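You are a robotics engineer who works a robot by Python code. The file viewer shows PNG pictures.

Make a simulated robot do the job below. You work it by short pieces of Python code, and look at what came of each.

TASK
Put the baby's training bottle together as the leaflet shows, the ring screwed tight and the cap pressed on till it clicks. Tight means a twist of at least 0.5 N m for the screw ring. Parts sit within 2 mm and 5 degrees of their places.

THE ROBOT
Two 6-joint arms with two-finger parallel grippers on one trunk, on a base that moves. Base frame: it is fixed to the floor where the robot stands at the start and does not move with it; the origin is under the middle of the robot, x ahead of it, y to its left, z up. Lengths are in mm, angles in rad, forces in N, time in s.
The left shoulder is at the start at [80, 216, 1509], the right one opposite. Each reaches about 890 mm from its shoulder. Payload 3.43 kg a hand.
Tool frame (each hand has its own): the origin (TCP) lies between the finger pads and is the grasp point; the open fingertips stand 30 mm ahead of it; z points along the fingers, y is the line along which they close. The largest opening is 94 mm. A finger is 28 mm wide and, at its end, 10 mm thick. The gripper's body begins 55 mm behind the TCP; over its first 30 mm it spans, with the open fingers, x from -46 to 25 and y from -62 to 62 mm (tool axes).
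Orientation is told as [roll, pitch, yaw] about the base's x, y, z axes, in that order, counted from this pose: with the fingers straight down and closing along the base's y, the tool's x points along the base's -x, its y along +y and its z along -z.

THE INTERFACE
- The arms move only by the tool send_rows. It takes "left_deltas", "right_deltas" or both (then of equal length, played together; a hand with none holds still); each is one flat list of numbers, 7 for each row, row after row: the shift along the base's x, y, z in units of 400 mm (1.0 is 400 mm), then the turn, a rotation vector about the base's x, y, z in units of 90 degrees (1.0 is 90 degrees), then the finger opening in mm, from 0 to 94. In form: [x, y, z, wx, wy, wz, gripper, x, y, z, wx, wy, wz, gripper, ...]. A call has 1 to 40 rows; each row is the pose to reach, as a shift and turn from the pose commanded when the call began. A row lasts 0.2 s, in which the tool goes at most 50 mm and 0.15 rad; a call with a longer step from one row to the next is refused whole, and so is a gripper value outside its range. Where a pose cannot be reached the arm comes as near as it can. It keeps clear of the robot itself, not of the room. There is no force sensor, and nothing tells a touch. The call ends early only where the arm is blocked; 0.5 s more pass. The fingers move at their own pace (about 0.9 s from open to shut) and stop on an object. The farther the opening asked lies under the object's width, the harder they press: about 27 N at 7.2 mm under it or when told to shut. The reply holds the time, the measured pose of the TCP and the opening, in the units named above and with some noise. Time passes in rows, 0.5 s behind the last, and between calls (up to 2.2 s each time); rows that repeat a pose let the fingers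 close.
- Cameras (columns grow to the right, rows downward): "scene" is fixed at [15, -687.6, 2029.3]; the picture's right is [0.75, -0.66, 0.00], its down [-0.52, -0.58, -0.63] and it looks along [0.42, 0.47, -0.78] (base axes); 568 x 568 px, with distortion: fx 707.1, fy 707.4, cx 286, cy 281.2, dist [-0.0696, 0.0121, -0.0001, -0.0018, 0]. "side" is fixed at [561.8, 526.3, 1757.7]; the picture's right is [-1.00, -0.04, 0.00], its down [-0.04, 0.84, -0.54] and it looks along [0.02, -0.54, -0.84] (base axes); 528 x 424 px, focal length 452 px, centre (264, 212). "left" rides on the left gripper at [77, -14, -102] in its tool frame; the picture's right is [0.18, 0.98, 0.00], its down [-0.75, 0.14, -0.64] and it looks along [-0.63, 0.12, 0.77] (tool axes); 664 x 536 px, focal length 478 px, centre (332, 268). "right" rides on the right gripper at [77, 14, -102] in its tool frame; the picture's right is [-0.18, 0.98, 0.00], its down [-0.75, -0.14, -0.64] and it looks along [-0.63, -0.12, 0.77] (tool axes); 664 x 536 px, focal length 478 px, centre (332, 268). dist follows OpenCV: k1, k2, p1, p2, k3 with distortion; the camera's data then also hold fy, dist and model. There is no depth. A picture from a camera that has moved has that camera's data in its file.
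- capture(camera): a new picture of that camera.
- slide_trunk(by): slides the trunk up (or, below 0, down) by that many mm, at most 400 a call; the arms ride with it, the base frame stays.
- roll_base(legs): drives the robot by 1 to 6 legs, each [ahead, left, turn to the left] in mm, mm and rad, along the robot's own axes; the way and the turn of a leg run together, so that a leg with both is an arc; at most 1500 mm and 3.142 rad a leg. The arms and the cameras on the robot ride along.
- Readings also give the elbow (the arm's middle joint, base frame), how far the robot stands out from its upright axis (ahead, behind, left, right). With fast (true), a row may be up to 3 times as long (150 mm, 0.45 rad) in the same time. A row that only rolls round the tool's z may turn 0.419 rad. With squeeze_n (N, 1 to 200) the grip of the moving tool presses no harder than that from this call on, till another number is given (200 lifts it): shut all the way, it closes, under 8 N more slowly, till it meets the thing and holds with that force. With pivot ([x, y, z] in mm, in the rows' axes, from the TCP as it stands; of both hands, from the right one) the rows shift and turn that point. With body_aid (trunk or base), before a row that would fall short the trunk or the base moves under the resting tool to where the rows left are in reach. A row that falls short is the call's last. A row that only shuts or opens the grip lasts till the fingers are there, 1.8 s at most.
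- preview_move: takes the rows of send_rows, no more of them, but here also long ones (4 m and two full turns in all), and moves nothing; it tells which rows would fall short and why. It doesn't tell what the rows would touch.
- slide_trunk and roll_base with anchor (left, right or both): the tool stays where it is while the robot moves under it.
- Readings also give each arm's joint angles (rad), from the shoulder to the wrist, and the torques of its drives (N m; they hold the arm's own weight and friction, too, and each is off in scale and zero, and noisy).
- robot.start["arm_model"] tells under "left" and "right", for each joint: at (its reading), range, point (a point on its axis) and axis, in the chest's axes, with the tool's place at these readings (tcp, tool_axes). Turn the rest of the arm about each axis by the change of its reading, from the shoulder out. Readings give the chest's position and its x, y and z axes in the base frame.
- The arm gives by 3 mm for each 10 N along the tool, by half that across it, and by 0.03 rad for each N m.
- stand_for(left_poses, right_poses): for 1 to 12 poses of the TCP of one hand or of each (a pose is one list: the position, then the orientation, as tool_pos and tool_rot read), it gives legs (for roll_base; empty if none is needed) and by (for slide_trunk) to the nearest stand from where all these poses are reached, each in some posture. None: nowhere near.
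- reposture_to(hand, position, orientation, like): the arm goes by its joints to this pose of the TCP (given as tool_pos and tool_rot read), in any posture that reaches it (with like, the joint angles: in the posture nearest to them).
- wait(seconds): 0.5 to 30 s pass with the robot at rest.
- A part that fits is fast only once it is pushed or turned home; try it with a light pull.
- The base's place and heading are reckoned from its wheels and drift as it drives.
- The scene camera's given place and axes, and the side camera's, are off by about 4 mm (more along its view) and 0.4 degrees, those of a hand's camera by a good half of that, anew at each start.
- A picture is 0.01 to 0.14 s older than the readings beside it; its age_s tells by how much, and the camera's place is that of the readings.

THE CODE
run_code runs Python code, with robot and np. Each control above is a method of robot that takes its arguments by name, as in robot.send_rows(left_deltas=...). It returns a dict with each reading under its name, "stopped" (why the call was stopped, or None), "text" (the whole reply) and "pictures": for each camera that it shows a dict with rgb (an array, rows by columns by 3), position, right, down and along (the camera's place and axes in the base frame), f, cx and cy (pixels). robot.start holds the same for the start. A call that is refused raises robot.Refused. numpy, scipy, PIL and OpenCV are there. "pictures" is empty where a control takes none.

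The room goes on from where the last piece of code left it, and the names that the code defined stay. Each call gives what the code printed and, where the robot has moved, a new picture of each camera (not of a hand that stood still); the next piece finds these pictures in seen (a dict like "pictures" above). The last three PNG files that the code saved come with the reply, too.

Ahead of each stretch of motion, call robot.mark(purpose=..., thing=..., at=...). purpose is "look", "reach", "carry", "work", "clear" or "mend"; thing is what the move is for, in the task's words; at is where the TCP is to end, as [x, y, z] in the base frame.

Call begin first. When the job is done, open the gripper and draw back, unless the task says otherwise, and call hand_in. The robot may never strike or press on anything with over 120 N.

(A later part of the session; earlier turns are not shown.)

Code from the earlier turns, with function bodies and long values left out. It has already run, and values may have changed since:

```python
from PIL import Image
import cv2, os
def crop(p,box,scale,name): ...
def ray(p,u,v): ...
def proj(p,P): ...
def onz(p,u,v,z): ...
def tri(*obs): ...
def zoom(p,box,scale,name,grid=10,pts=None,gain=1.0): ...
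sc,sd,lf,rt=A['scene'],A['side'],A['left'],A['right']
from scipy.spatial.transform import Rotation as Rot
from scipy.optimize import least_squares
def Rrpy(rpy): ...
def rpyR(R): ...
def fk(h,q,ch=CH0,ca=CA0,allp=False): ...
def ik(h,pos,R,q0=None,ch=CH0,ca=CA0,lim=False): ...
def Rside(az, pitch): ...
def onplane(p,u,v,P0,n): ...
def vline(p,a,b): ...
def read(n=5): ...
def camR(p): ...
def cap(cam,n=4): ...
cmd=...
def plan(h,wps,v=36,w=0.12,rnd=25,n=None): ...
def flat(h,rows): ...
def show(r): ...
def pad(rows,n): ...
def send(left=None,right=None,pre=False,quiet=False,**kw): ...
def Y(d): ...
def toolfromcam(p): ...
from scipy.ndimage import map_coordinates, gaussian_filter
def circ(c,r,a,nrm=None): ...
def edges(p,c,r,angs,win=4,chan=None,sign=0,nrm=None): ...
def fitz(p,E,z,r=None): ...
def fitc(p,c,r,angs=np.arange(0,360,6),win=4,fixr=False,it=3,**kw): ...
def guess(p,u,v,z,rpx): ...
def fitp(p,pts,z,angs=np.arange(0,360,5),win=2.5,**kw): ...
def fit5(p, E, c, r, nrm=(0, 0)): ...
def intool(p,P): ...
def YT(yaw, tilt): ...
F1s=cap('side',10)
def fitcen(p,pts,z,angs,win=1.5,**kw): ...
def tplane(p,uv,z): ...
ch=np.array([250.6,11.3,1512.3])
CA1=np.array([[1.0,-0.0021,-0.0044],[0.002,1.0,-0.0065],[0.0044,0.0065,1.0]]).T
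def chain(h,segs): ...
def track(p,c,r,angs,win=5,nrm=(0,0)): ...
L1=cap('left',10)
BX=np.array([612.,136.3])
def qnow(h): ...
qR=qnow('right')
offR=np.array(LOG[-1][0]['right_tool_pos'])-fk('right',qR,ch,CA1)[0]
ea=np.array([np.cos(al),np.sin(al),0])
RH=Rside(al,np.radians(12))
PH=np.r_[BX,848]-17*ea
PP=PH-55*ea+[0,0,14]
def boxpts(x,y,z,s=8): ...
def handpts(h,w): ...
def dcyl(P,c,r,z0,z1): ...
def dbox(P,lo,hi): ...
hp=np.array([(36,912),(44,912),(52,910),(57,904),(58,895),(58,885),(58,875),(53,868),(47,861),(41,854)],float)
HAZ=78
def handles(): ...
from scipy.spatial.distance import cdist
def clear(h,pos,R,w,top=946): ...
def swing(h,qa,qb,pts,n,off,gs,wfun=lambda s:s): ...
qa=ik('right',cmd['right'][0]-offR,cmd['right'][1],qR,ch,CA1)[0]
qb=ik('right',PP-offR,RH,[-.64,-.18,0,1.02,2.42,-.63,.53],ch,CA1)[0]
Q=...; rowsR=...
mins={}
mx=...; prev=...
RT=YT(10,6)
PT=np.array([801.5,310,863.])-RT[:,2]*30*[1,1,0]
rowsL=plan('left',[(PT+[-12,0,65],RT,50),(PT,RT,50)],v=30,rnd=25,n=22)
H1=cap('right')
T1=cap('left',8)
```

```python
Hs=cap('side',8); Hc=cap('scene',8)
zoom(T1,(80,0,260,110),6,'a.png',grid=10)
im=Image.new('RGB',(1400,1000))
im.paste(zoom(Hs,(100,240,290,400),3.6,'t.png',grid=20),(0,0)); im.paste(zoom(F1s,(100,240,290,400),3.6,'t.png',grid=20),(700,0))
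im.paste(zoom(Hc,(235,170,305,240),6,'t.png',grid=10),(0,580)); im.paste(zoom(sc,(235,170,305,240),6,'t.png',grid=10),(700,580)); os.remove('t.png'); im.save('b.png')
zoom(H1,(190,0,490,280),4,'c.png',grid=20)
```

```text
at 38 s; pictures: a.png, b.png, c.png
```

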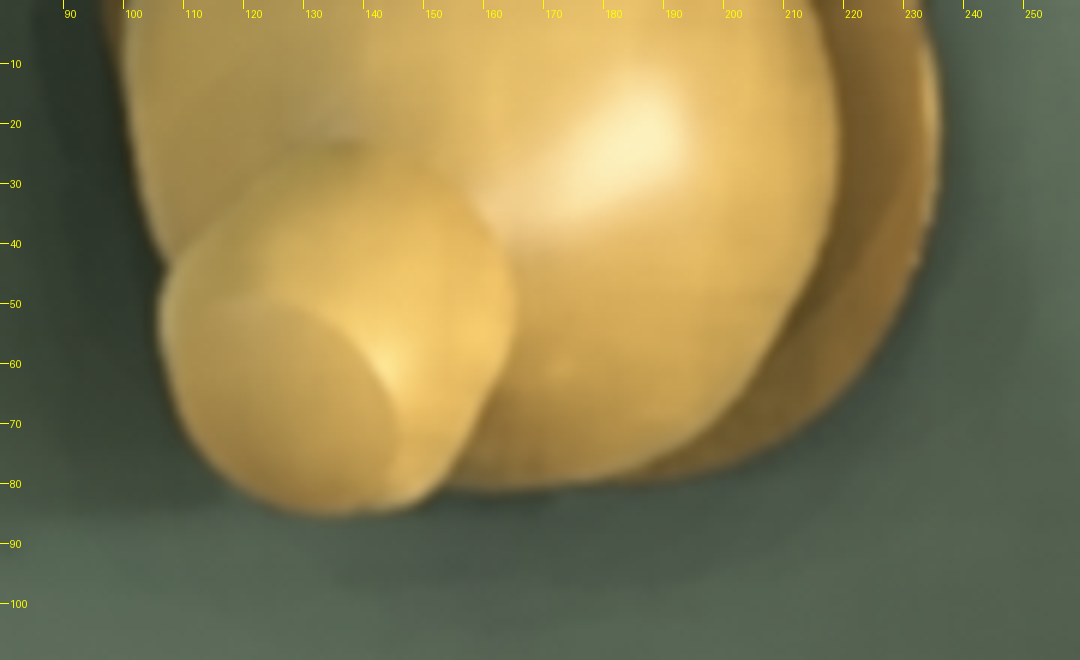

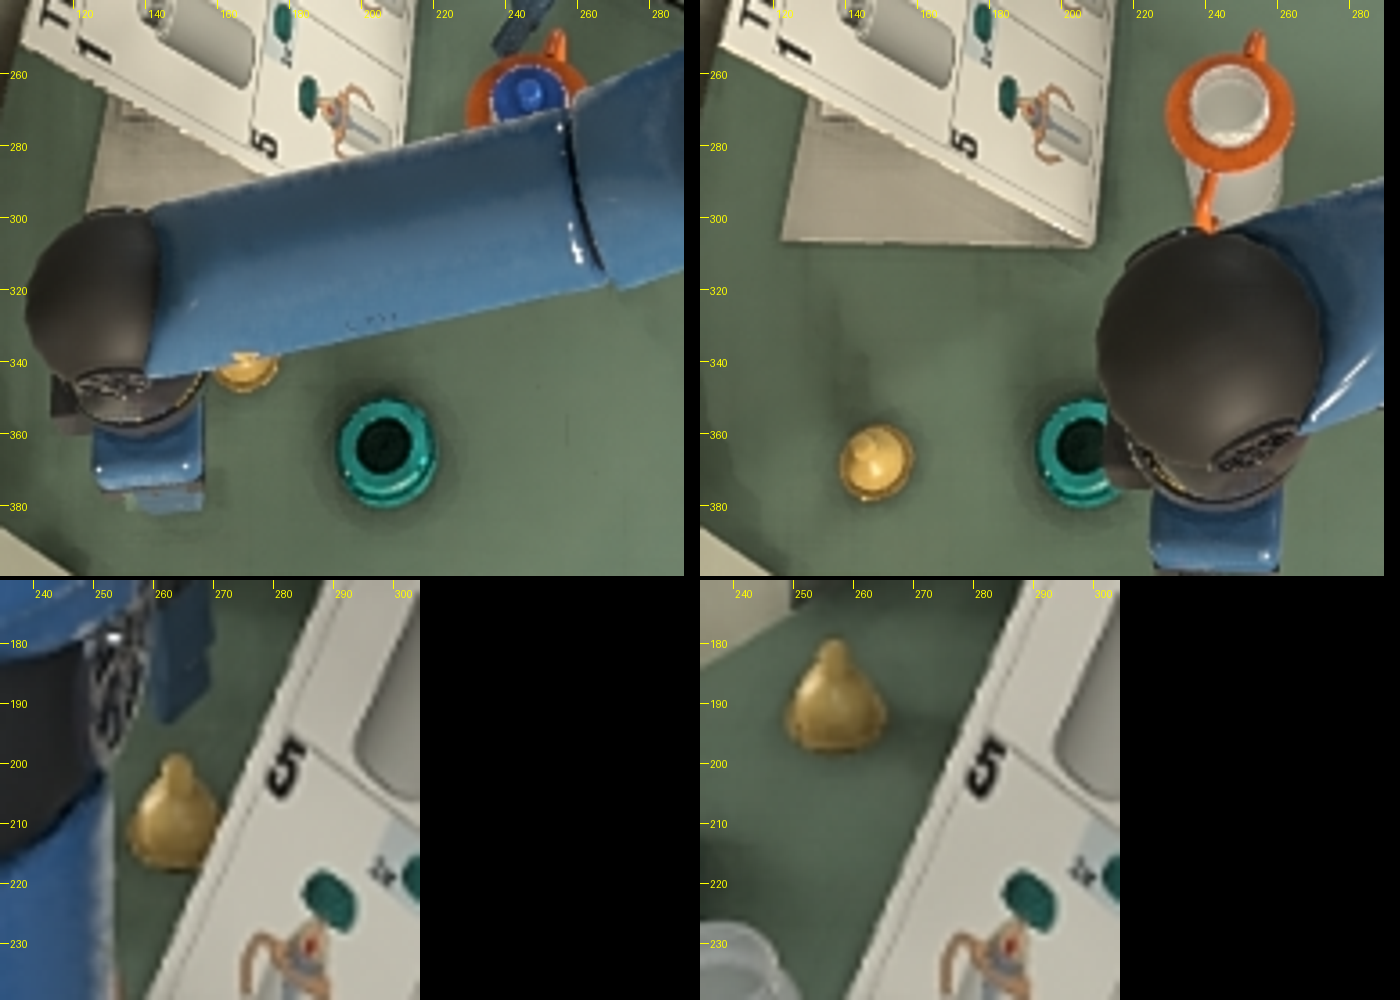

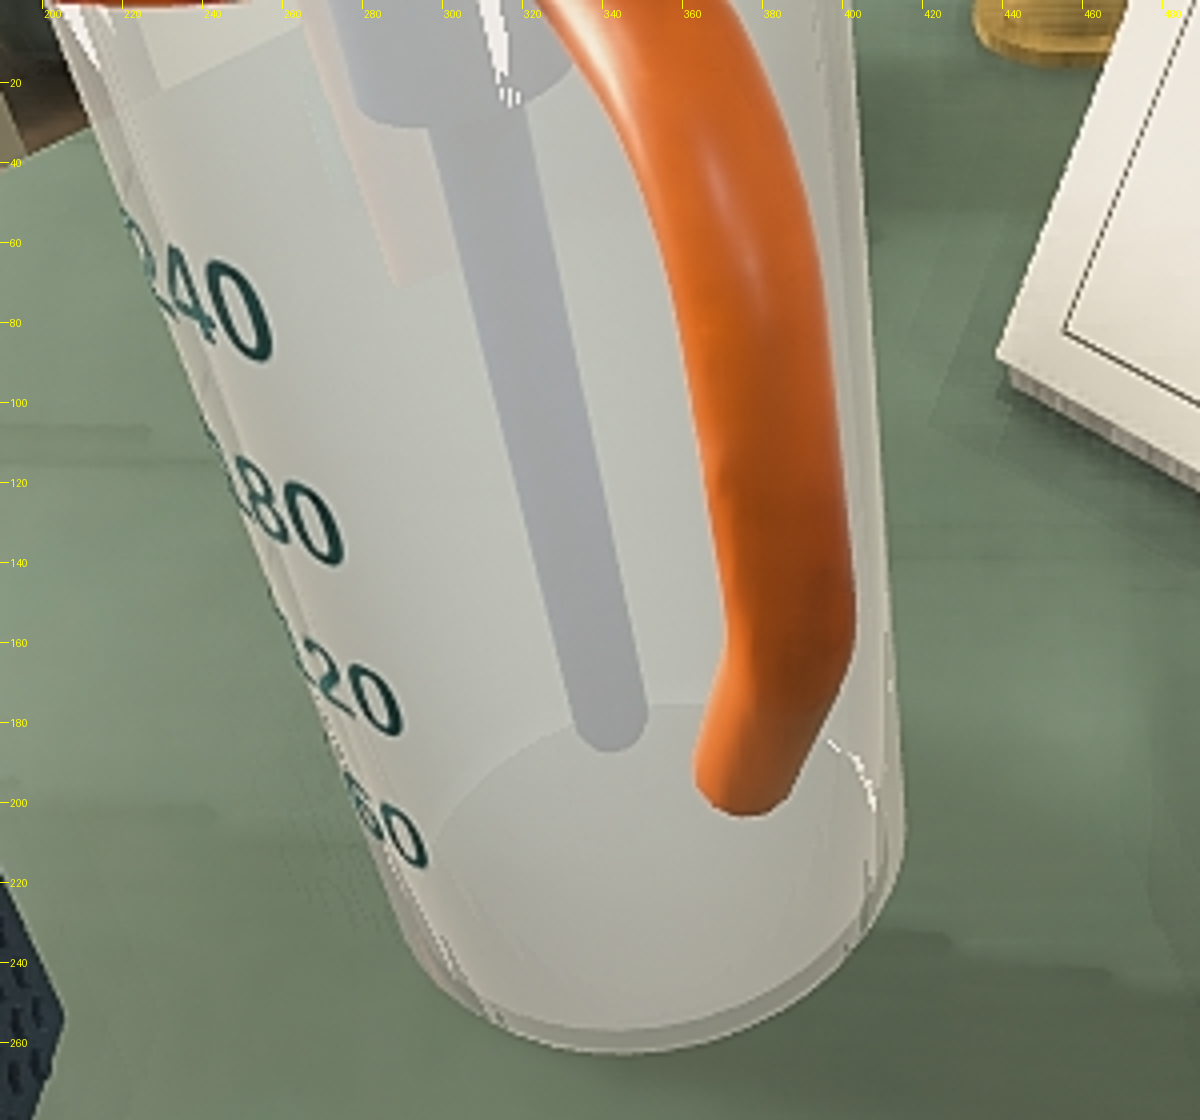

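```python
BIAS={'right':np.array([1.0,-0.85,2.8]),'left':np.array([2.7,0.65,-2.8])}
def true(p):
    q=dict(p); q['position']=np.array(p['position'])+toolfromcam(p)[1]@BIAS[p['cam']]; return q
for z in [30,32,34]:
    a1,a2=tplane(L1,(173.8,125.5),z),tplane(L1,(484,178.6),z); b1,b2=tplane(T1,(250,138.5),z),tplane(T1,(416.8,167.7),z); print(z,round((a2-a1)[1]-(b2-b1)[1],2),'want 44.1')
T1t=true(T1)
c,r_,e_,E=fitp(T1t,[(233,5),(234,25),(228,52),(215,69),(195,78.5)],805.7,angs=np.arange(-20,80,4),win=2); print('flange',c,r_,fitz(T1t,E,805.7,20.3))
print('scene shift',onz(sc,263.5,211.8,808)-onz(sc,257.2,192.5,808),'side',onz(sd,167,348.5,808)-onz(sd,148.2,378.5,808))
print('top',onplane(T1t,126,67.5,[fitz(T1t,E,805.7,20.3)[0][0],0,0],[1,0,0]))
H1t=true(H1)
pts=np.vstack([proj(H1t,circ(np.r_[BX,z],28.5,np.arange(0,360,8))) for z in (803.5,845,890)]+[proj(H1t,handles())])
zoom(H1,(190,0,490,280),4,'a.png',grid=20,pts=pts)
PTn=np.array([762.,258,863])
for yaw in [0,10,30,45,60,90,-20,-40]:
    R=YT(yaw,6); P=PTn-R[:,2]*30*[1,1,0]; print(yaw,[clear('left',P+[0,0,dz],R,50)['leaf'] for dz in (0,30,80,140)])
```

```text
30 43.63 want 44.1
32 44.29 want 44.1
34 44.95 want 44.1
flange [774.9949069  248.09212412 805.7       ] 21.239757809487898 (array([775.78575738, 248.72860237, 805.7       ]), 20.3, np.float64(0.06537960102191853))
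scene shift [-31.42698204 -61.14773855   0.        ] side [-28.31027588 -61.57081002   0.        ]
top [775.78575738 248.54145621 843.84207791]
0 [14, 15, 33, 45]
10 [13, 16, 27, 44]
30 [6, 12, 27, 45]
45 [7, 8, 24, 42]
60 [11, 13, 18, 42]
90 [0, 0, 15, 46]
-20 [15, 26, 35, 48]
-40 [32, 34, 41, 57]
at 38 s; pictures: a.png
```

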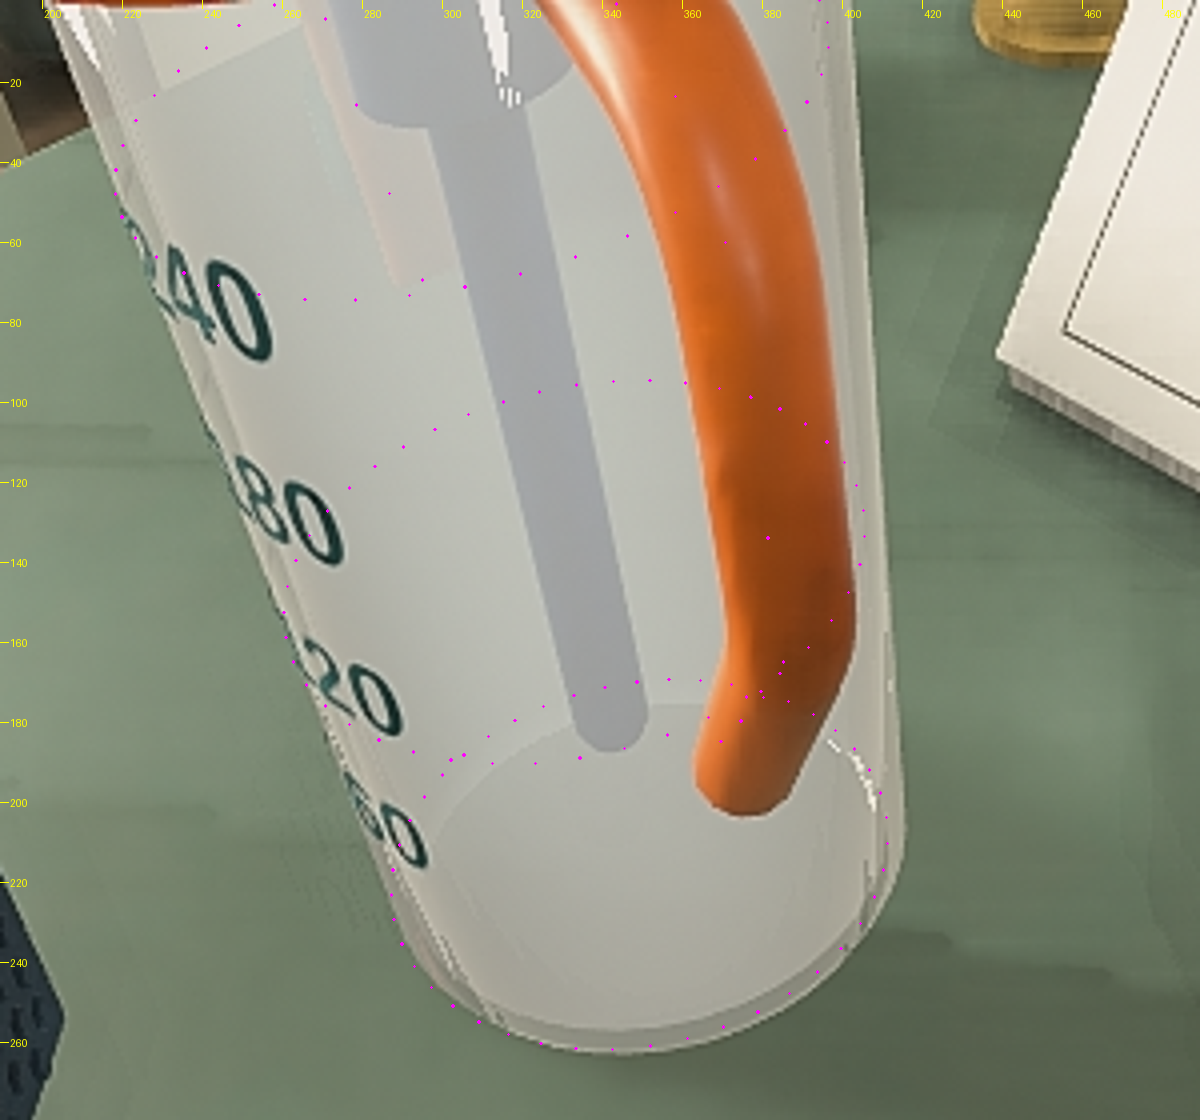

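```python
BIAS['left']=np.array([2.3,0.7,-2.2])
PTn=np.array([774.,248.5,862])
for yaw in [-40,-55,-70,-90]:
    R=YT(yaw,8); P=PTn-R[:,2]*30*[1,1,0]; print(yaw,[clear('left',P+[0,0,dz],R,50)['leaf'] for dz in (0,30,80,140)])
# bottle axis from its two outline edges
def lineedge(p,a,b,n=15,win=4):
    img=gaussian_filter(p['rgb'],(0.6,0.6,0)); a=np.array(a,float); b=np.array(b,float); t=(b-a)/np.linalg.norm(b-a); nn=np.array([t[1],-t[0]]); out=[]
    for s in np.linspace(0,1,n):
        c=a+(b-a)*s; ss=np.arange(-win,win+.01,.25); Q=c+ss[:,None]*nn
        V=np.stack([map_coordinates(img[...,k],[Q[:,1],Q[:,0]],order=1) for k in range(3)],1); g=np.linalg.norm(V[4:]-V[:-4],axis=1); out.append(c+nn*ss[2:-2][np.argmax(g)])
    return np.array(out)
def planeof(p,E):
    Dd=np.array([ray(p,u,v)[1] for u,v in E]); n=np.linalg.svd(Dd)[2][-1]
    r=np.abs(Dd@n); k=r<=np.percentile(r,75); return np.linalg.svd(Dd[k])[2][-1]
El=lineedge(H1t,(212,25),(286,220),20,3); Er=lineedge(H1t,(403,10),(415,190),20,3)
n1,n2=planeof(H1t,El),planeof(H1t,Er); o=H1t['position']
n1*=np.sign(n1@(np.r_[BX,850]-o)); n2*=np.sign(n2@(np.r_[BX,850]-o)); ax=np.cross(n1,n2); ax/=np.linalg.norm(ax)*np.sign(ax[2]); print('axis',ax.round(4))
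tp,tR=toolfromcam(H1)
for r_ in (28.5,29,29.5):
    X=np.linalg.solve(np.array([n1,n2,[0,0,1]]),[n1@o+r_,n2@o+r_,845]); print(r_,X.round(1),'from TCP along/left',((X-tp)@ea).round(1),((X-tp)@tR[:,1]).round(1),tR[:,1].round(2))
zoom(H1,(190,0,490,280),4,'a.png',grid=20,pts=np.vstack([El,Er]))
```

```text
-40 [21, 26, 31, 43]
-55 [25, 26, 36, 51]
-70 [27, 32, 42, 55]
-90 [33, 33, 35, 53]
axis [-0.0198 -0.0256  0.9995]
28.5 [612.4 133.6 845. ] from TCP along/left 70.8 -0.2 [ 0.87 -0.5  -0.  ]
29 [613.5 136.  845. ] from TCP along/left 73.4 -0.5 [ 0.87 -0.5  -0.  ]
29.5 [614.6 138.4 845. ] from TCP along/left 76.0 -0.7 [ 0.87 -0.5  -0.  ]
at 38 s; pictures: a.png
```

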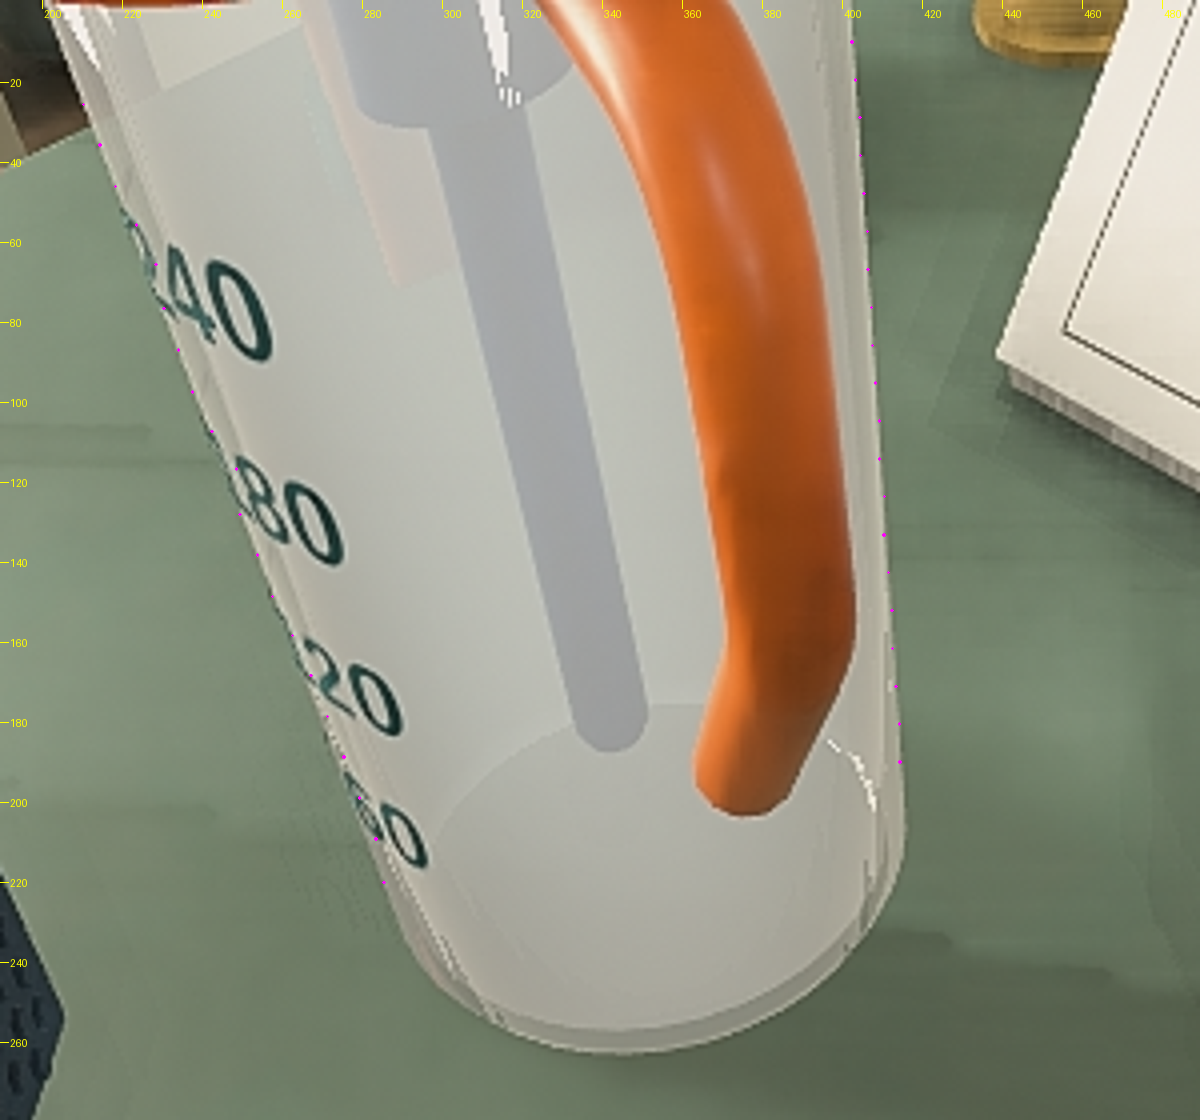

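```python
RT=YT(-55,8); PT=np.array([775.,249,862])-RT[:,2]*30*[1,1,0]
rowsL=plan('left',[([785,290,893],YT(-22,7),50),(PT+[0,3,26],YT(-50,8),50),(PT,RT,50)],v=22,w=.13,rnd=10)
print([min(clear('left',*x).items(),key=lambda t:t[1]) for x in rowsL])
rowsR=plan('right',[(PH-12*ea+[0,0,1],RH,84),(PH,RH,74)],v=10,rnd=6,n=len(rowsL))
r=send(rowsL,rowsR,pre=True)
if 'every row' in r['text']:
    robot.mark(purpose='mend',thing='teat, found at a new place (left hand); bottle (right hand)',at=PT.round().tolist())
    r=send(rowsL,rowsR)
    H2=cap('right'); T2=cap('left',8)
    zoom(T2,(230,60,430,260),5,'a.png',grid=10)
```

```text
[('pillar', 27), ('pillar', 26), ('pillar', 27), ('pillar', 32), ('pillar', 39), ('leaf', 39), ('leaf', 37), ('leaf', 39), ('leaf', 29), ('leaf', 26), ('leaf', 26)]
11 rows: every row is in reach
left [771.2, 252.3, 862.1] [-0.006, -0.138, -0.961] w 49.9 | cmd [772.6 252.4 862. ] [-0.   -0.14 -0.96] 
   q [0.124, 0.253, 0.0, 1.107, 0.122, -1.297, -1.112] tq [-0.6, 12.29, -0.56, 6.87, 0.15, 0.02, 0.08]
right [605.1, 121.8, 847.7] [-0.004, 1.358, -2.098] w 73.9 | cmd [603.5 121.6 848. ] [ 0.     1.361 -2.094] 
   q [-0.728, 0.033, 0.0, 0.705, 2.627, -0.682, 0.346] tq [-1.23, 6.32, 0.7, 6.35, 0.3, -1.01, 0.09]
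stopped None t 40.6 chest [250.7, 11.5, 1512.3] base [245.9, 1.7, -0.008]
at 41 s; pictures: scene, right, left, side, a.png
```

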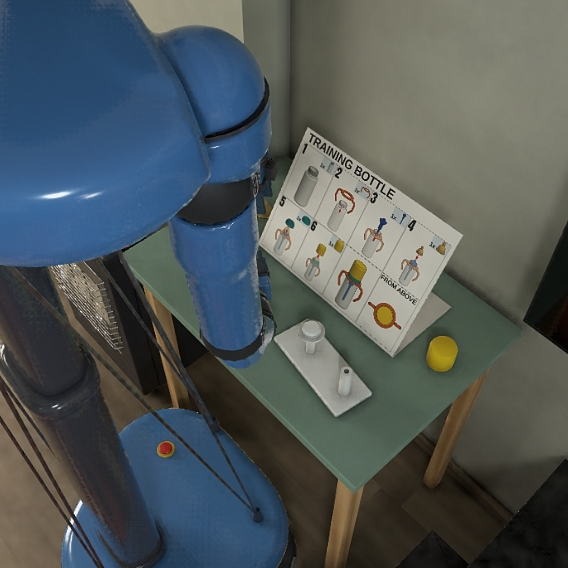

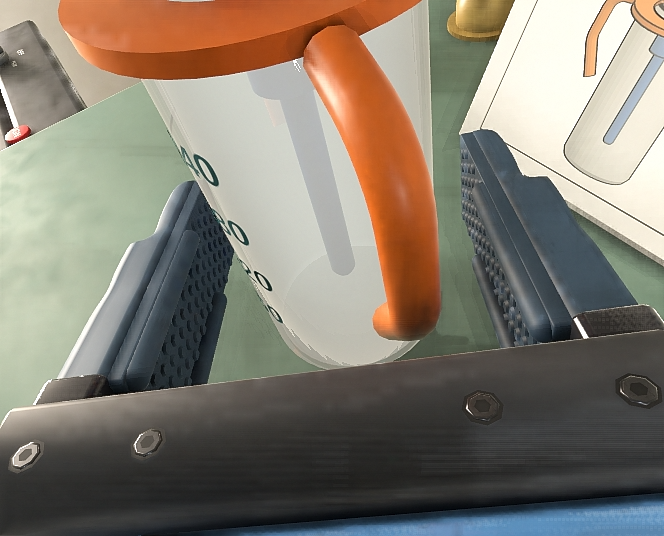

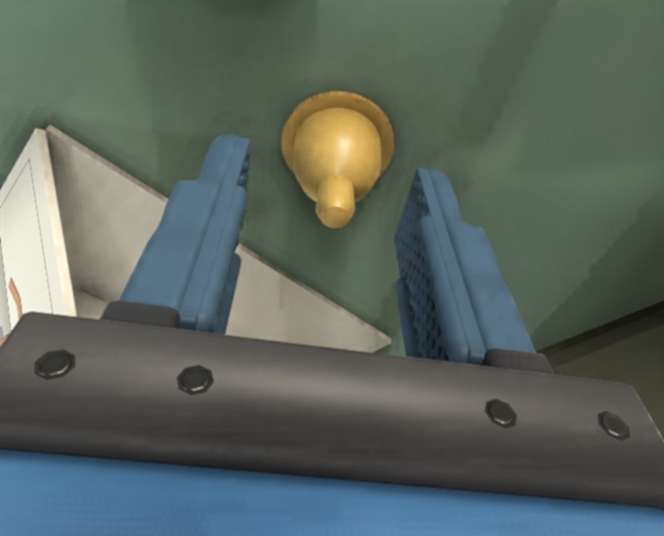

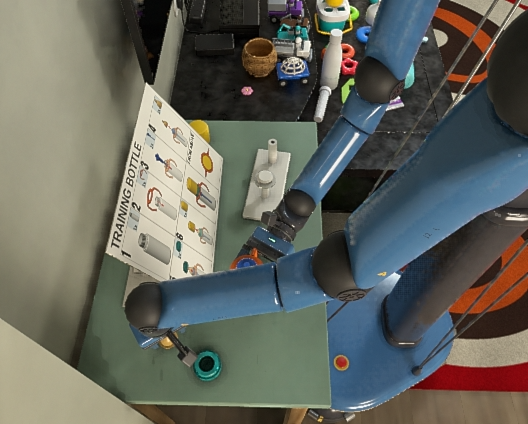

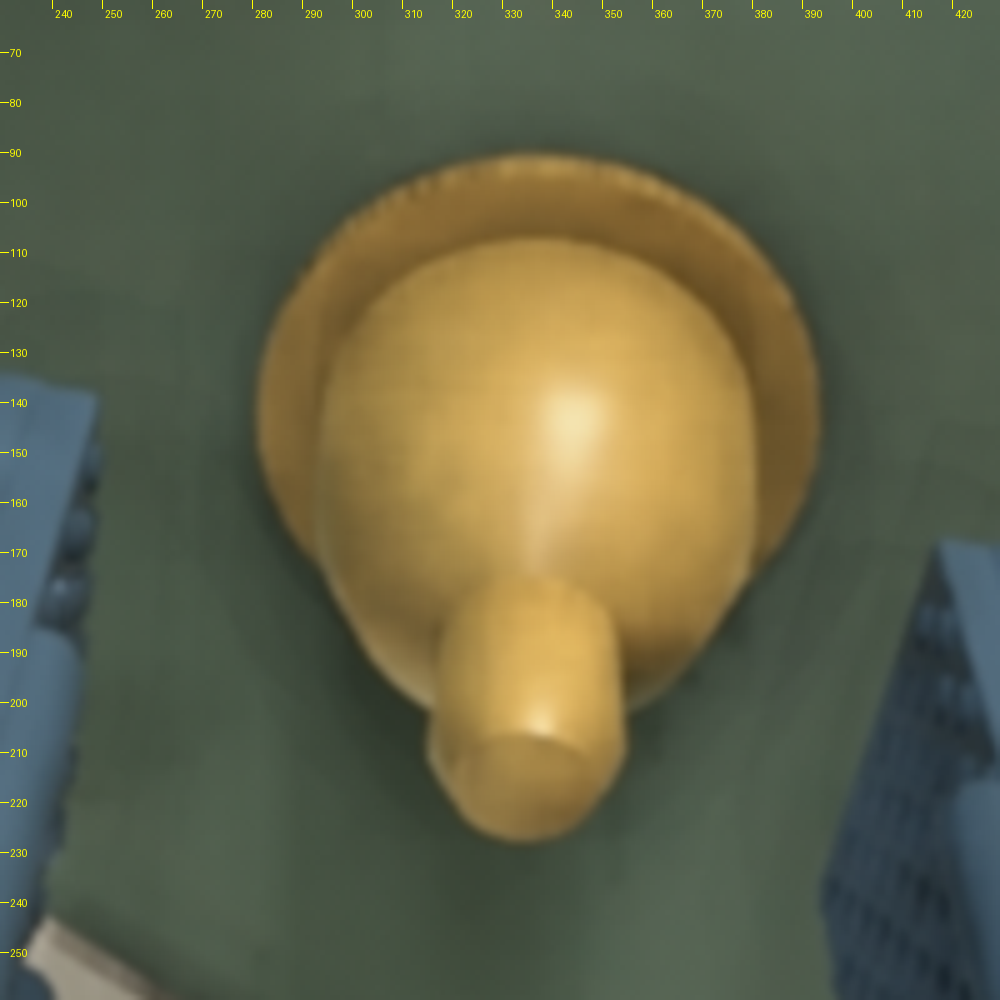

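```python
T2t=true(T2); tp,tR=toolfromcam(T2); print(tp.round(1))
c,r_,e_,Ef=fitp(T2t,[(281,143),(393.5,144),(337,94),(290,170),(383,171)],805.7,angs=np.r_[np.arange(-15,60,4),np.arange(175,250,4)],win=2); print('flange',c.round(2),r_)
for rr in (20.3,20.5): cc,nn,ee=fit5(T2t,np.vstack([Ef,[(337,94),(320,96.5),(355,97.5)]]),c,rr); print(rr,cc.round(2),np.degrees(nn).round(1),(tR.T@(cc-tp)).round(2))
d=(c-T2t['position'])*[1,1,0]; d/=np.linalg.norm(d)
print('nipple base',onplane(T2t,336,174.5,c-5.5*d,d).round(1),'bulb',onplane(T2t,335,208,c,d).round(1),'top near',onplane(T2t,335,206,c-4*d,d).round(1),'flange bottom',onplane(T2t,337,90.3,c-r_*d,d).round(1),onplane(T2t,337,94,c-r_*d,d).round(1))
P=onplane(T2t,335,208,c,d); print('bulb in tool',(tR.T@(P-tp)).round(2),'width',np.linalg.norm(onplane(T2t,315,208,c,d)-onplane(T2t,355,208,c,d)),'dome',np.linalg.norm(onplane(T2t,293,160,c,d)-onplane(T2t,381,160,c,d)))
H2t=true(H2); tp,tR=toolfromcam(H2)
El=lineedge(H2t,(143,83),(290,346),26,3); Er=lineedge(H2t,(428.5,15),(434,150),20,3)
n1,n2=planeof(H2t,El),planeof(H2t,Er); o=H2t['position']
n1*=np.sign(n1@(np.r_[BX,850]-o)); n2*=np.sign(n2@(np.r_[BX,850]-o)); ax=np.cross(n1,n2); ax/=np.linalg.norm(ax)*np.sign(ax[2]); print('axis',ax.round(4))
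for r_ in (28.5,29):
  for z in (845,890):
    X=np.linalg.solve(np.array([n1,n2,[0,0,1]]),[n1@o+r_,n2@o+r_,z]); print(r_,X.round(1),'along/ytool',((X-tp)@ea).round(1),((X-tp)@tR[:,1]).round(2))
zoom(H2,(50,0,520,380),2.5,'a.png',grid=20,pts=np.vstack([El,Er,proj(H2t,handles()),proj(H2t,circ(np.r_[BX,916.3],36.25,np.arange(0,360,5)))]))
```

```text
[771.4 252.1 862.4]
flange [776.08 249.77 805.7 ] 20.366967165289484
20.3 [775.93 249.91 806.07] [-0.1 -0.3] [ 3.39  2.77 56.34]
20.5 [776.6  249.21 804.6 ] [-0.1 -0.3] [ 2.65  2.93 57.92]
nipple base [772.3 253.8 829.5] bulb [776.2 249.9 839.5] top near [773.4 252.8 843.2] flange bottom [761.4 263.9 803.2] [761.5 264.  805.7]
bulb in tool [-1.37  2.81 23.25] width 12.624641488276342 dome 30.990268924299958
axis [-0.0116 -0.0063  0.9999]
28.5 [611.8 133.4 845. ] along/ytool 15.2 -0.96
28.5 [611.3 133.2 890. ] along/ytool 14.7 -1.25
29 [612.4 135.  845. ] along/ytool 16.9 -1.22
29 [611.9 134.7 890. ] along/ytool 16.4 -1.5
at 41 s; pictures: a.png
```

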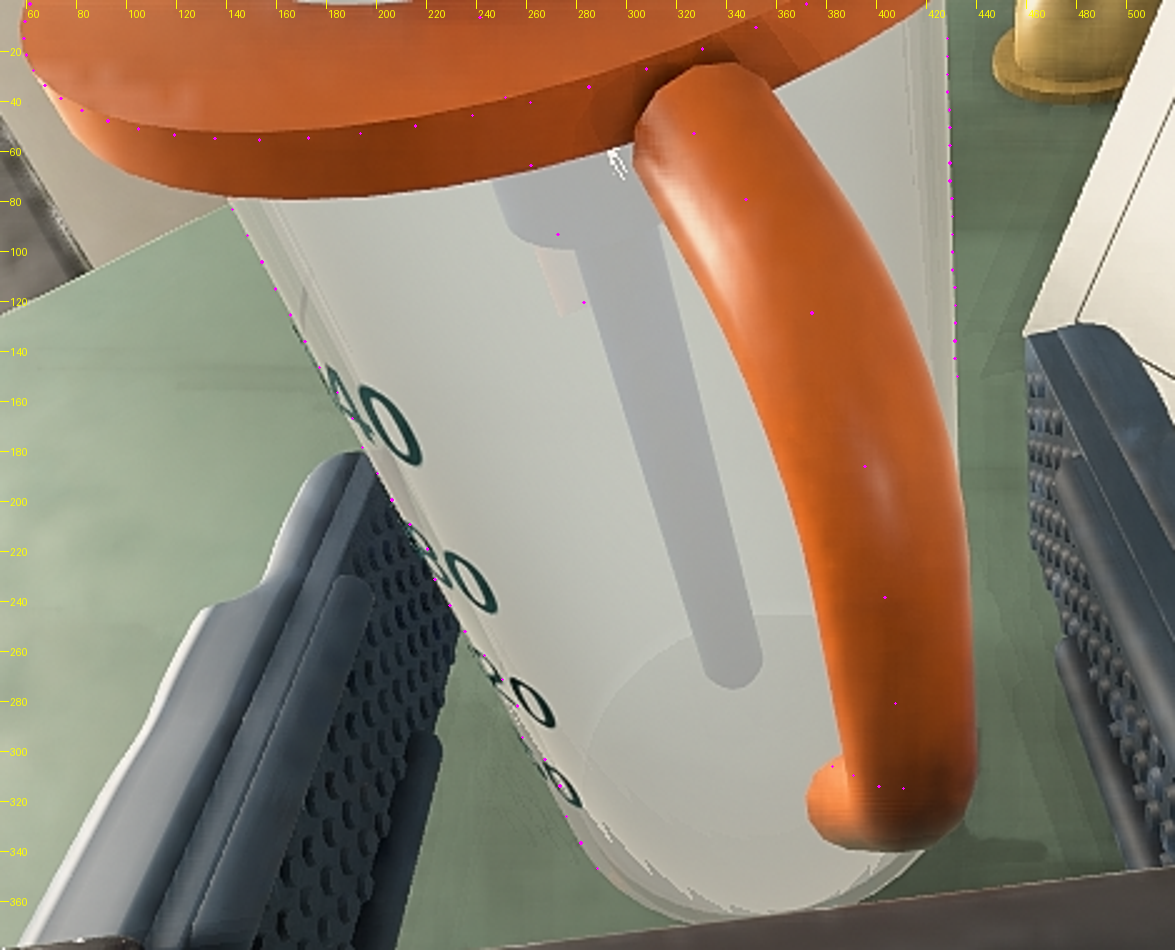

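```python
robot.mark(purpose='reach',thing='teat (left hand) and bottle (right hand)',at=[775,254,861])
pl=cmd['left'][0]+[2.3,1.6,-1.0]; pr=cmd['right'][0]+[-.95,.55,0]
r=send([(pl,RT,g) for g in (38,26,16,11,6,6)],[(pr,RH,g) for g in (68,62,58,54,47,47)])
H3=cap('right'); T3=cap('left',8)
zoom(T3,(230,60,430,260),5,'a.png',grid=10)
```

```text
left [773.9, 254.3, 860.3] [-0.004, -0.138, -0.961] w 10.9 | cmd [774.9 254.  861. ] [-0.   -0.14 -0.96] 
   q [0.129, 0.264, 0.0, 1.086, 0.122, -1.286, -1.117] tq [-0.08, 13.81, -0.86, 6.17, 0.25, 0.03, 0.01]
right [603.6, 123.3, 848.4] [-0.001, 1.36, -2.095] w 57.0 | cmd [602.6 122.1 848. ] [ 0.     1.361 -2.094] 
   q [-0.735, 0.033, 0.0, 0.703, 2.639, -0.682, 0.337] tq [-0.72, 6.1, 0.26, 6.55, 0.27, -0.85, 0.1]
stopped None t 43.5 chest [250.6, 11.2, 1512.3] base [245.9, 1.6, -0.008]
at 44 s; pictures: scene, right, left, side, a.png
```

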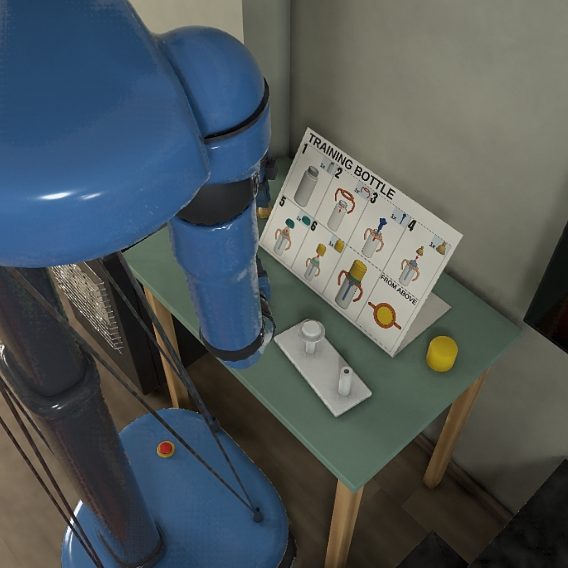

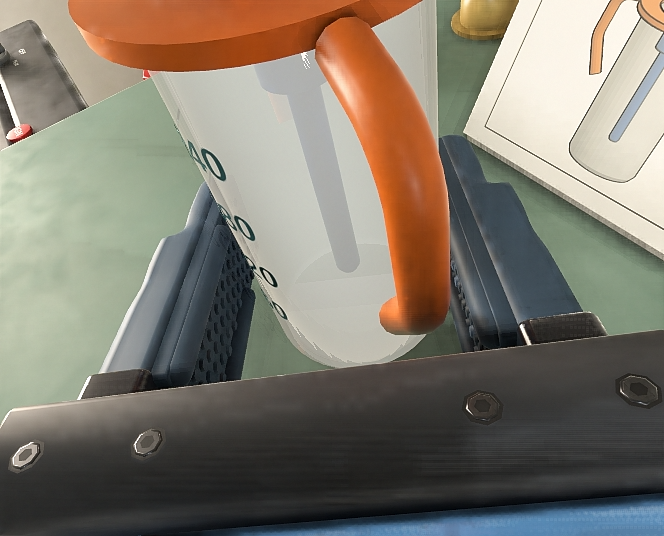

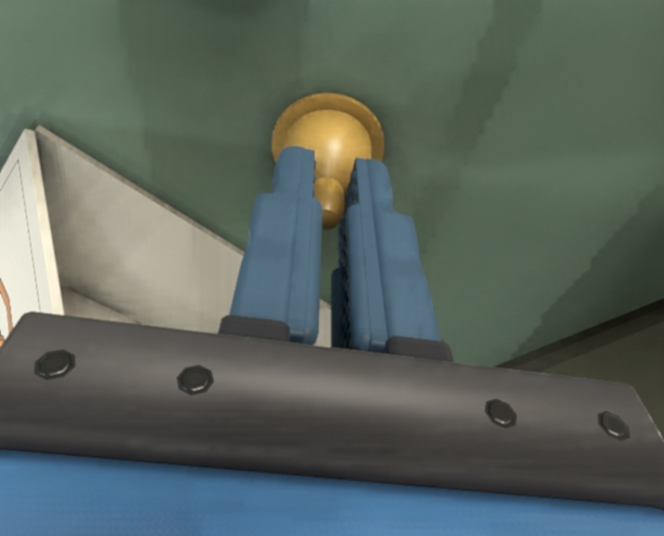

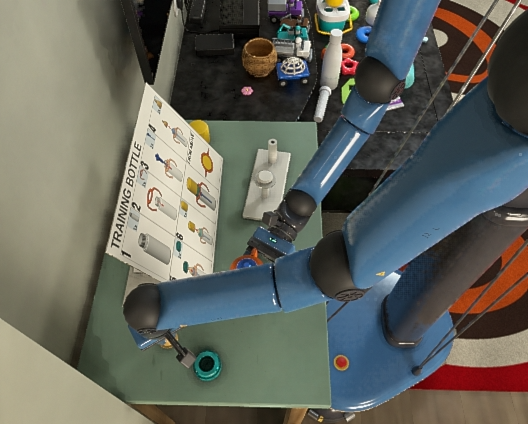

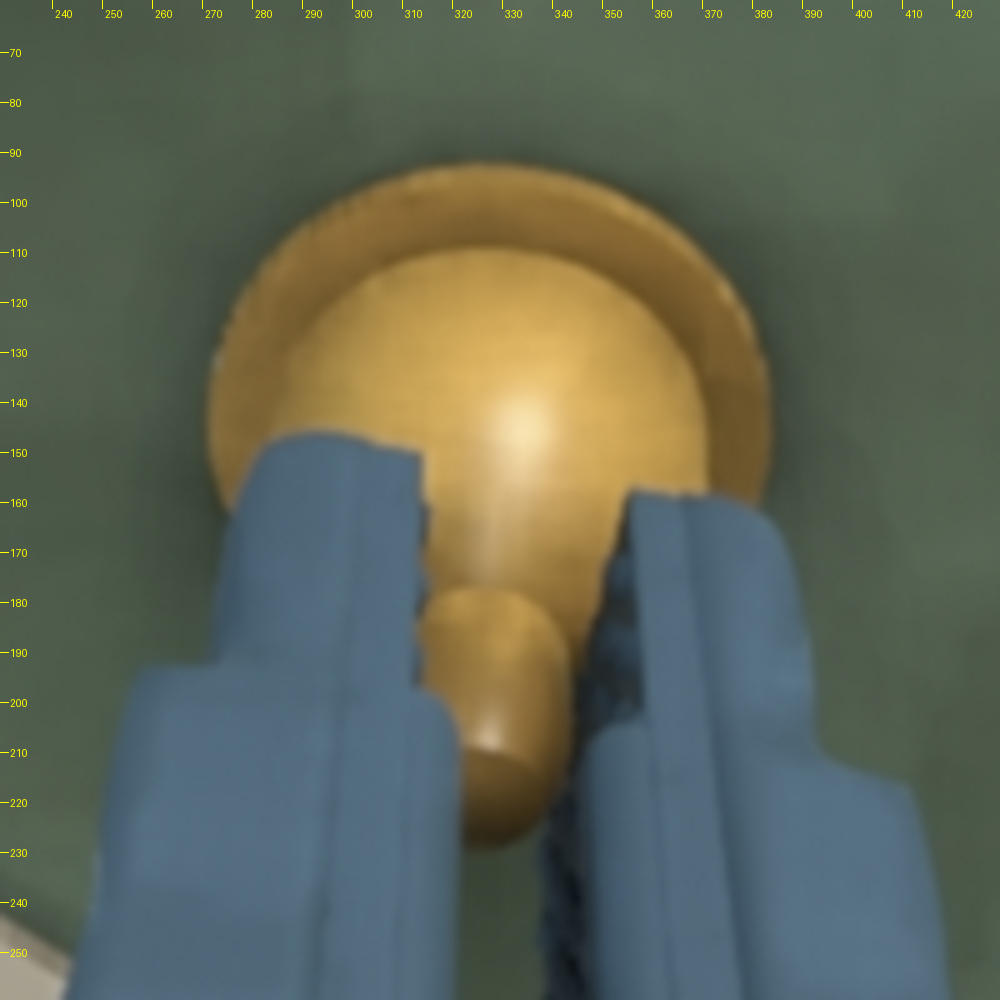

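```python
RT2=YT(-25,8); tt=np.array([3.2,0,55.5])
PB=np.r_[BX+[0.5,0],953.]-RT2@tt; print(PB)
p0=cmd['left'][0]
rows=plan('left',[(p0+[-3,4,35],RT,6),([700,225,985],YT(-42,8),6),(PB+[18,14,18],RT2,6),(PB+[0,0,14],RT2,6),(PB,RT2,6)],v=26,rnd=14)
for P,R,g in rows:
    c=clear('left',P,R,11); f=P+R@tt; print(P.round(),'flange',f.round(),c['leaf'],c['top'],round(dcyl(circ(f-[0,0,2.5],20.4,np.arange(0,360,10)),BX,7,930,947)),round(cdist(circ(f-[0,0,2.5],20.4,np.arange(0,360,10)),handles()).min()))
r=send(rows,pre=True)
```

```text
[ 608.3715421   138.22513153 1008.40523174]
[774. 255. 869.] flange [777. 251. 814.] 28 117 210 157
[771. 257. 891.] flange [774. 253. 835.] 31 116 198 147
[760. 253. 910.] flange [763. 249. 855.] 37 106 179 131
[746. 246. 928.] flange [749. 242. 873.] 41 96 157 114
[731. 239. 947.] flange [734. 236. 891.] 44 92 137 98
[716. 233. 965.] flange [720. 229. 909.] 55 93 117 82
[702. 225. 982.] flange [705. 222. 926.] 66 85 99 69
[686. 211. 993.] flange [689. 208. 938.] 77 69 78 55
[ 670.  195. 1002.] flange [674. 193. 947.] 90 50 56 46
[ 654.  179. 1011.] flange [658. 177. 956.] 108 39 34 44
[ 638.  164. 1020.] flange [642. 161. 965.] 126 42 19 50
[ 621.  148. 1024.] flange [625. 146. 969.] 143 47 20 55
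[ 609.  138. 1016.] flange [613. 136. 961.] 150 39 17 49
[ 608.  138. 1008.] flange [613. 136. 953.] 146 31 13 42
14 rows: every row is in reach
at 44 s; pictures: scene, side
```

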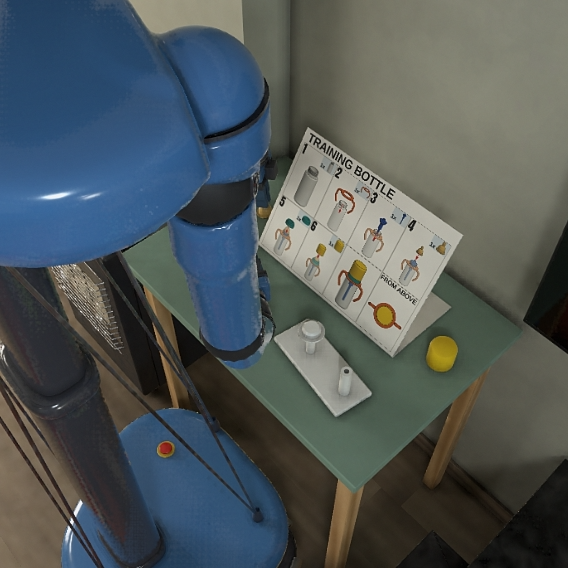

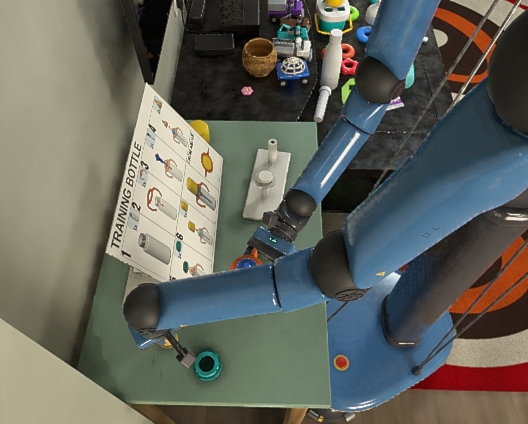

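```python
robot.mark(purpose='carry',thing='teat',at=[608,138,993])
r=send(rows)
T4=cap('left',10); H4=cap('right'); print(toolfromcam(T4)[0].round(1),rpyR(toolfromcam(T4)[1]).round(4))
zoom(T4,(215,0,445,230),5,'a.png',grid=10)
```

```text
left [606.5, 140.8, 1009.1] [0.001, -0.135, -0.441] w 10.9 | cmd [ 608.4  138.2 1008.4] [ 0.    -0.14  -0.436] 
   q [-0.279, -0.246, 0.0, 2.126, 0.014, -1.744, -0.155] tq [-0.82, 4.59, -0.68, 6.61, 0.11, 0.13, -0.01]
right [603.6, 123.3, 848.4] [-0.001, 1.36, -2.095] w 57.0 | cmd [602.6 122.1 848. ] [ 0.     1.361 -2.094] 
   q [-0.735, 0.033, 0.0, 0.703, 2.639, -0.684, 0.337] tq [-0.85, 6.37, 0.41, 5.93, 0.36, -0.91, 0.03]
stopped None t 47.4 chest [250.5, 11.2, 1512.3] base [245.8, 1.6, -0.008]
[ 606.6  138.8 1008.9] [ 0.0013 -0.1329 -0.4403]
at 47 s; pictures: scene, left, side, a.png
```

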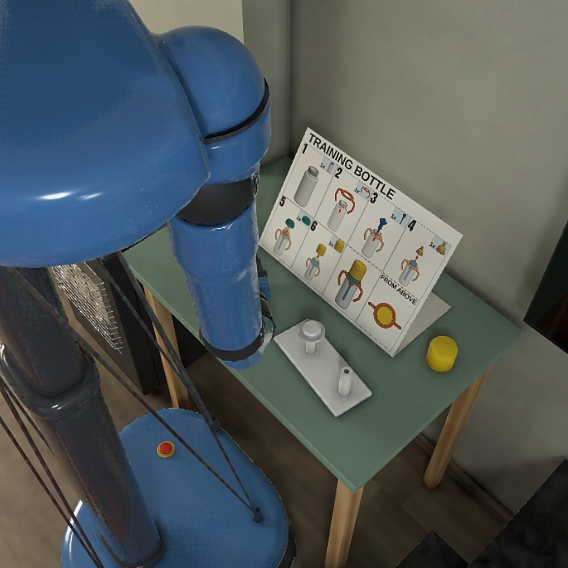

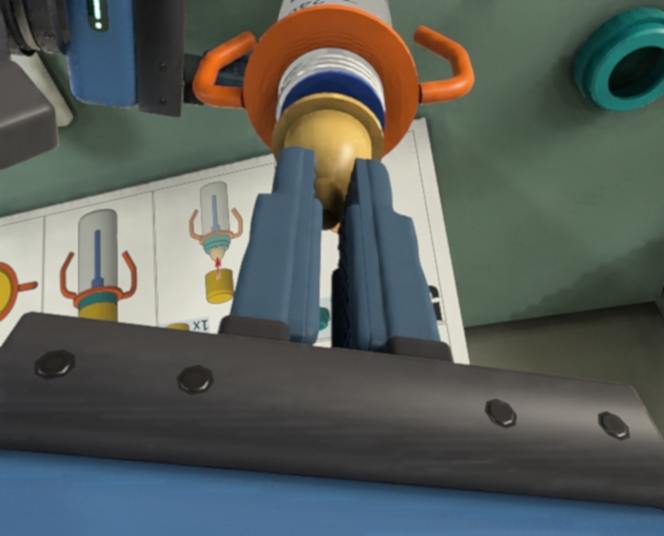

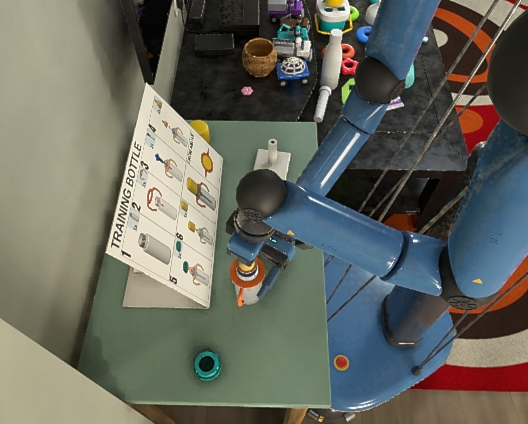

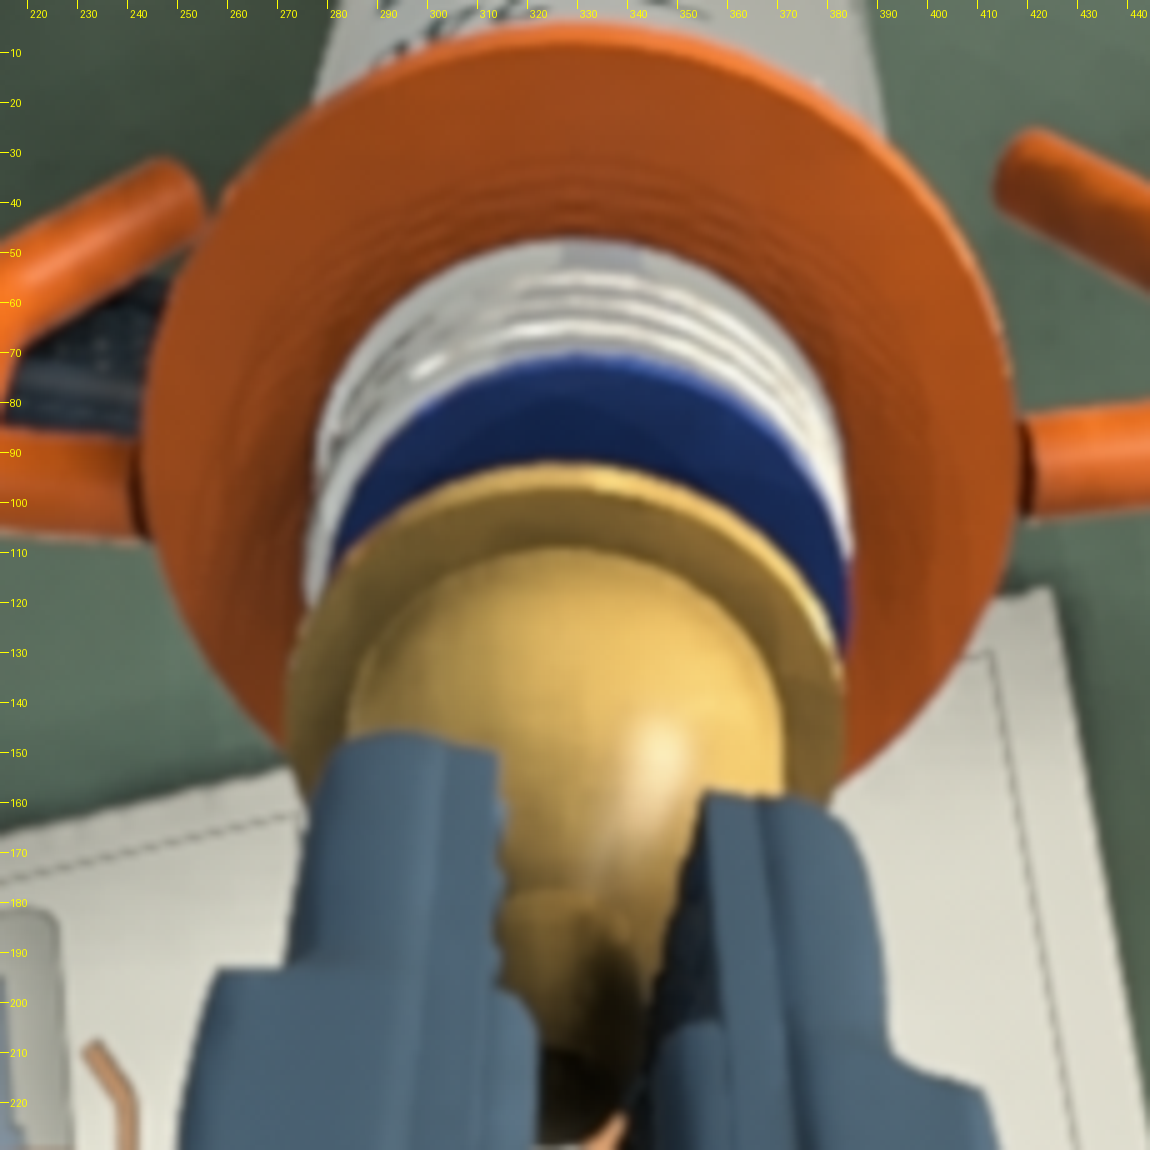

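```python
T4t=true(T4); tp,tR=toolfromcam(T4)
# view azimuth is about -14 deg: near side is 166, far side -14
c,r_,e_,Eh=fitp(T4t,[(242.5,93),(417.7,90),(330,8),(265,143),(390,149)],916.3,angs=np.r_[np.arange(25,65,3),np.arange(90,245,3),np.arange(272,305,3)],win=2)
hc,hn,ee=fit5(T4t,Eh,c,36.25); print('handle',hc.round(2),np.degrees(hn).round(2),ee,'flat',c.round(2),round(r_,2))
c,r_,e_,Ed=fitp(T4t,[(281,108),(300,80.5),(331,71.5),(365,82),(384.5,120)],935,angs=np.r_[np.arange(70,245,4)],win=1.5); print('disc flat',c.round(2),round(r_,2),fitz(T4t,Ed,hc[2]+18.6))
c,r_,e_,Ef=fitp(T4t,[(271.5,146),(383.5,146),(327,96.5),(290,111),(366,112)],953,angs=np.r_[np.arange(60,270,4)],win=1.5); print('flange flat',c.round(2),round(r_,2),(tR.T@(c-tp)).round(2))
for z in (952,953,954,955): print(z,fitz(T4t,Ef,z))
zoom(T4,(225,0,435,190),5.5,'a.png',grid=10,pts=np.vstack([Eh,Ed,Ef]))
```

```text
handle [612.63 135.74 915.47] [0.59 0.78] 0.04694301090706787 flat [612.27 135.92 916.3 ] 35.96
disc flat [611.03 137.41 935.  ] 19.96 (array([611.54751419, 137.25255597, 934.07177279]), np.float64(20.06985616294012), np.float64(0.03973889230916683))
flange flat [611.34 136.12 953.  ] 20.18 [ 2.02 -0.48 56.15]
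952 (array([611.97083732, 135.91690535, 952.        ]), np.float64(20.314799786465958), np.float64(0.042332034812236685))
953 (array([611.33819498, 136.11800909, 953.        ]), np.float64(20.17910457683414), np.float64(0.04200137469050347))
954 (array([610.70555204, 136.31911375, 954.        ]), np.float64(20.04340894968982), np.float64(0.04167128513253715))
955 (array([610.07290849, 136.52021931, 955.        ]), np.float64(19.907712904166072), np.float64(0.04134176986667626))
at 47 s; pictures: a.png
```

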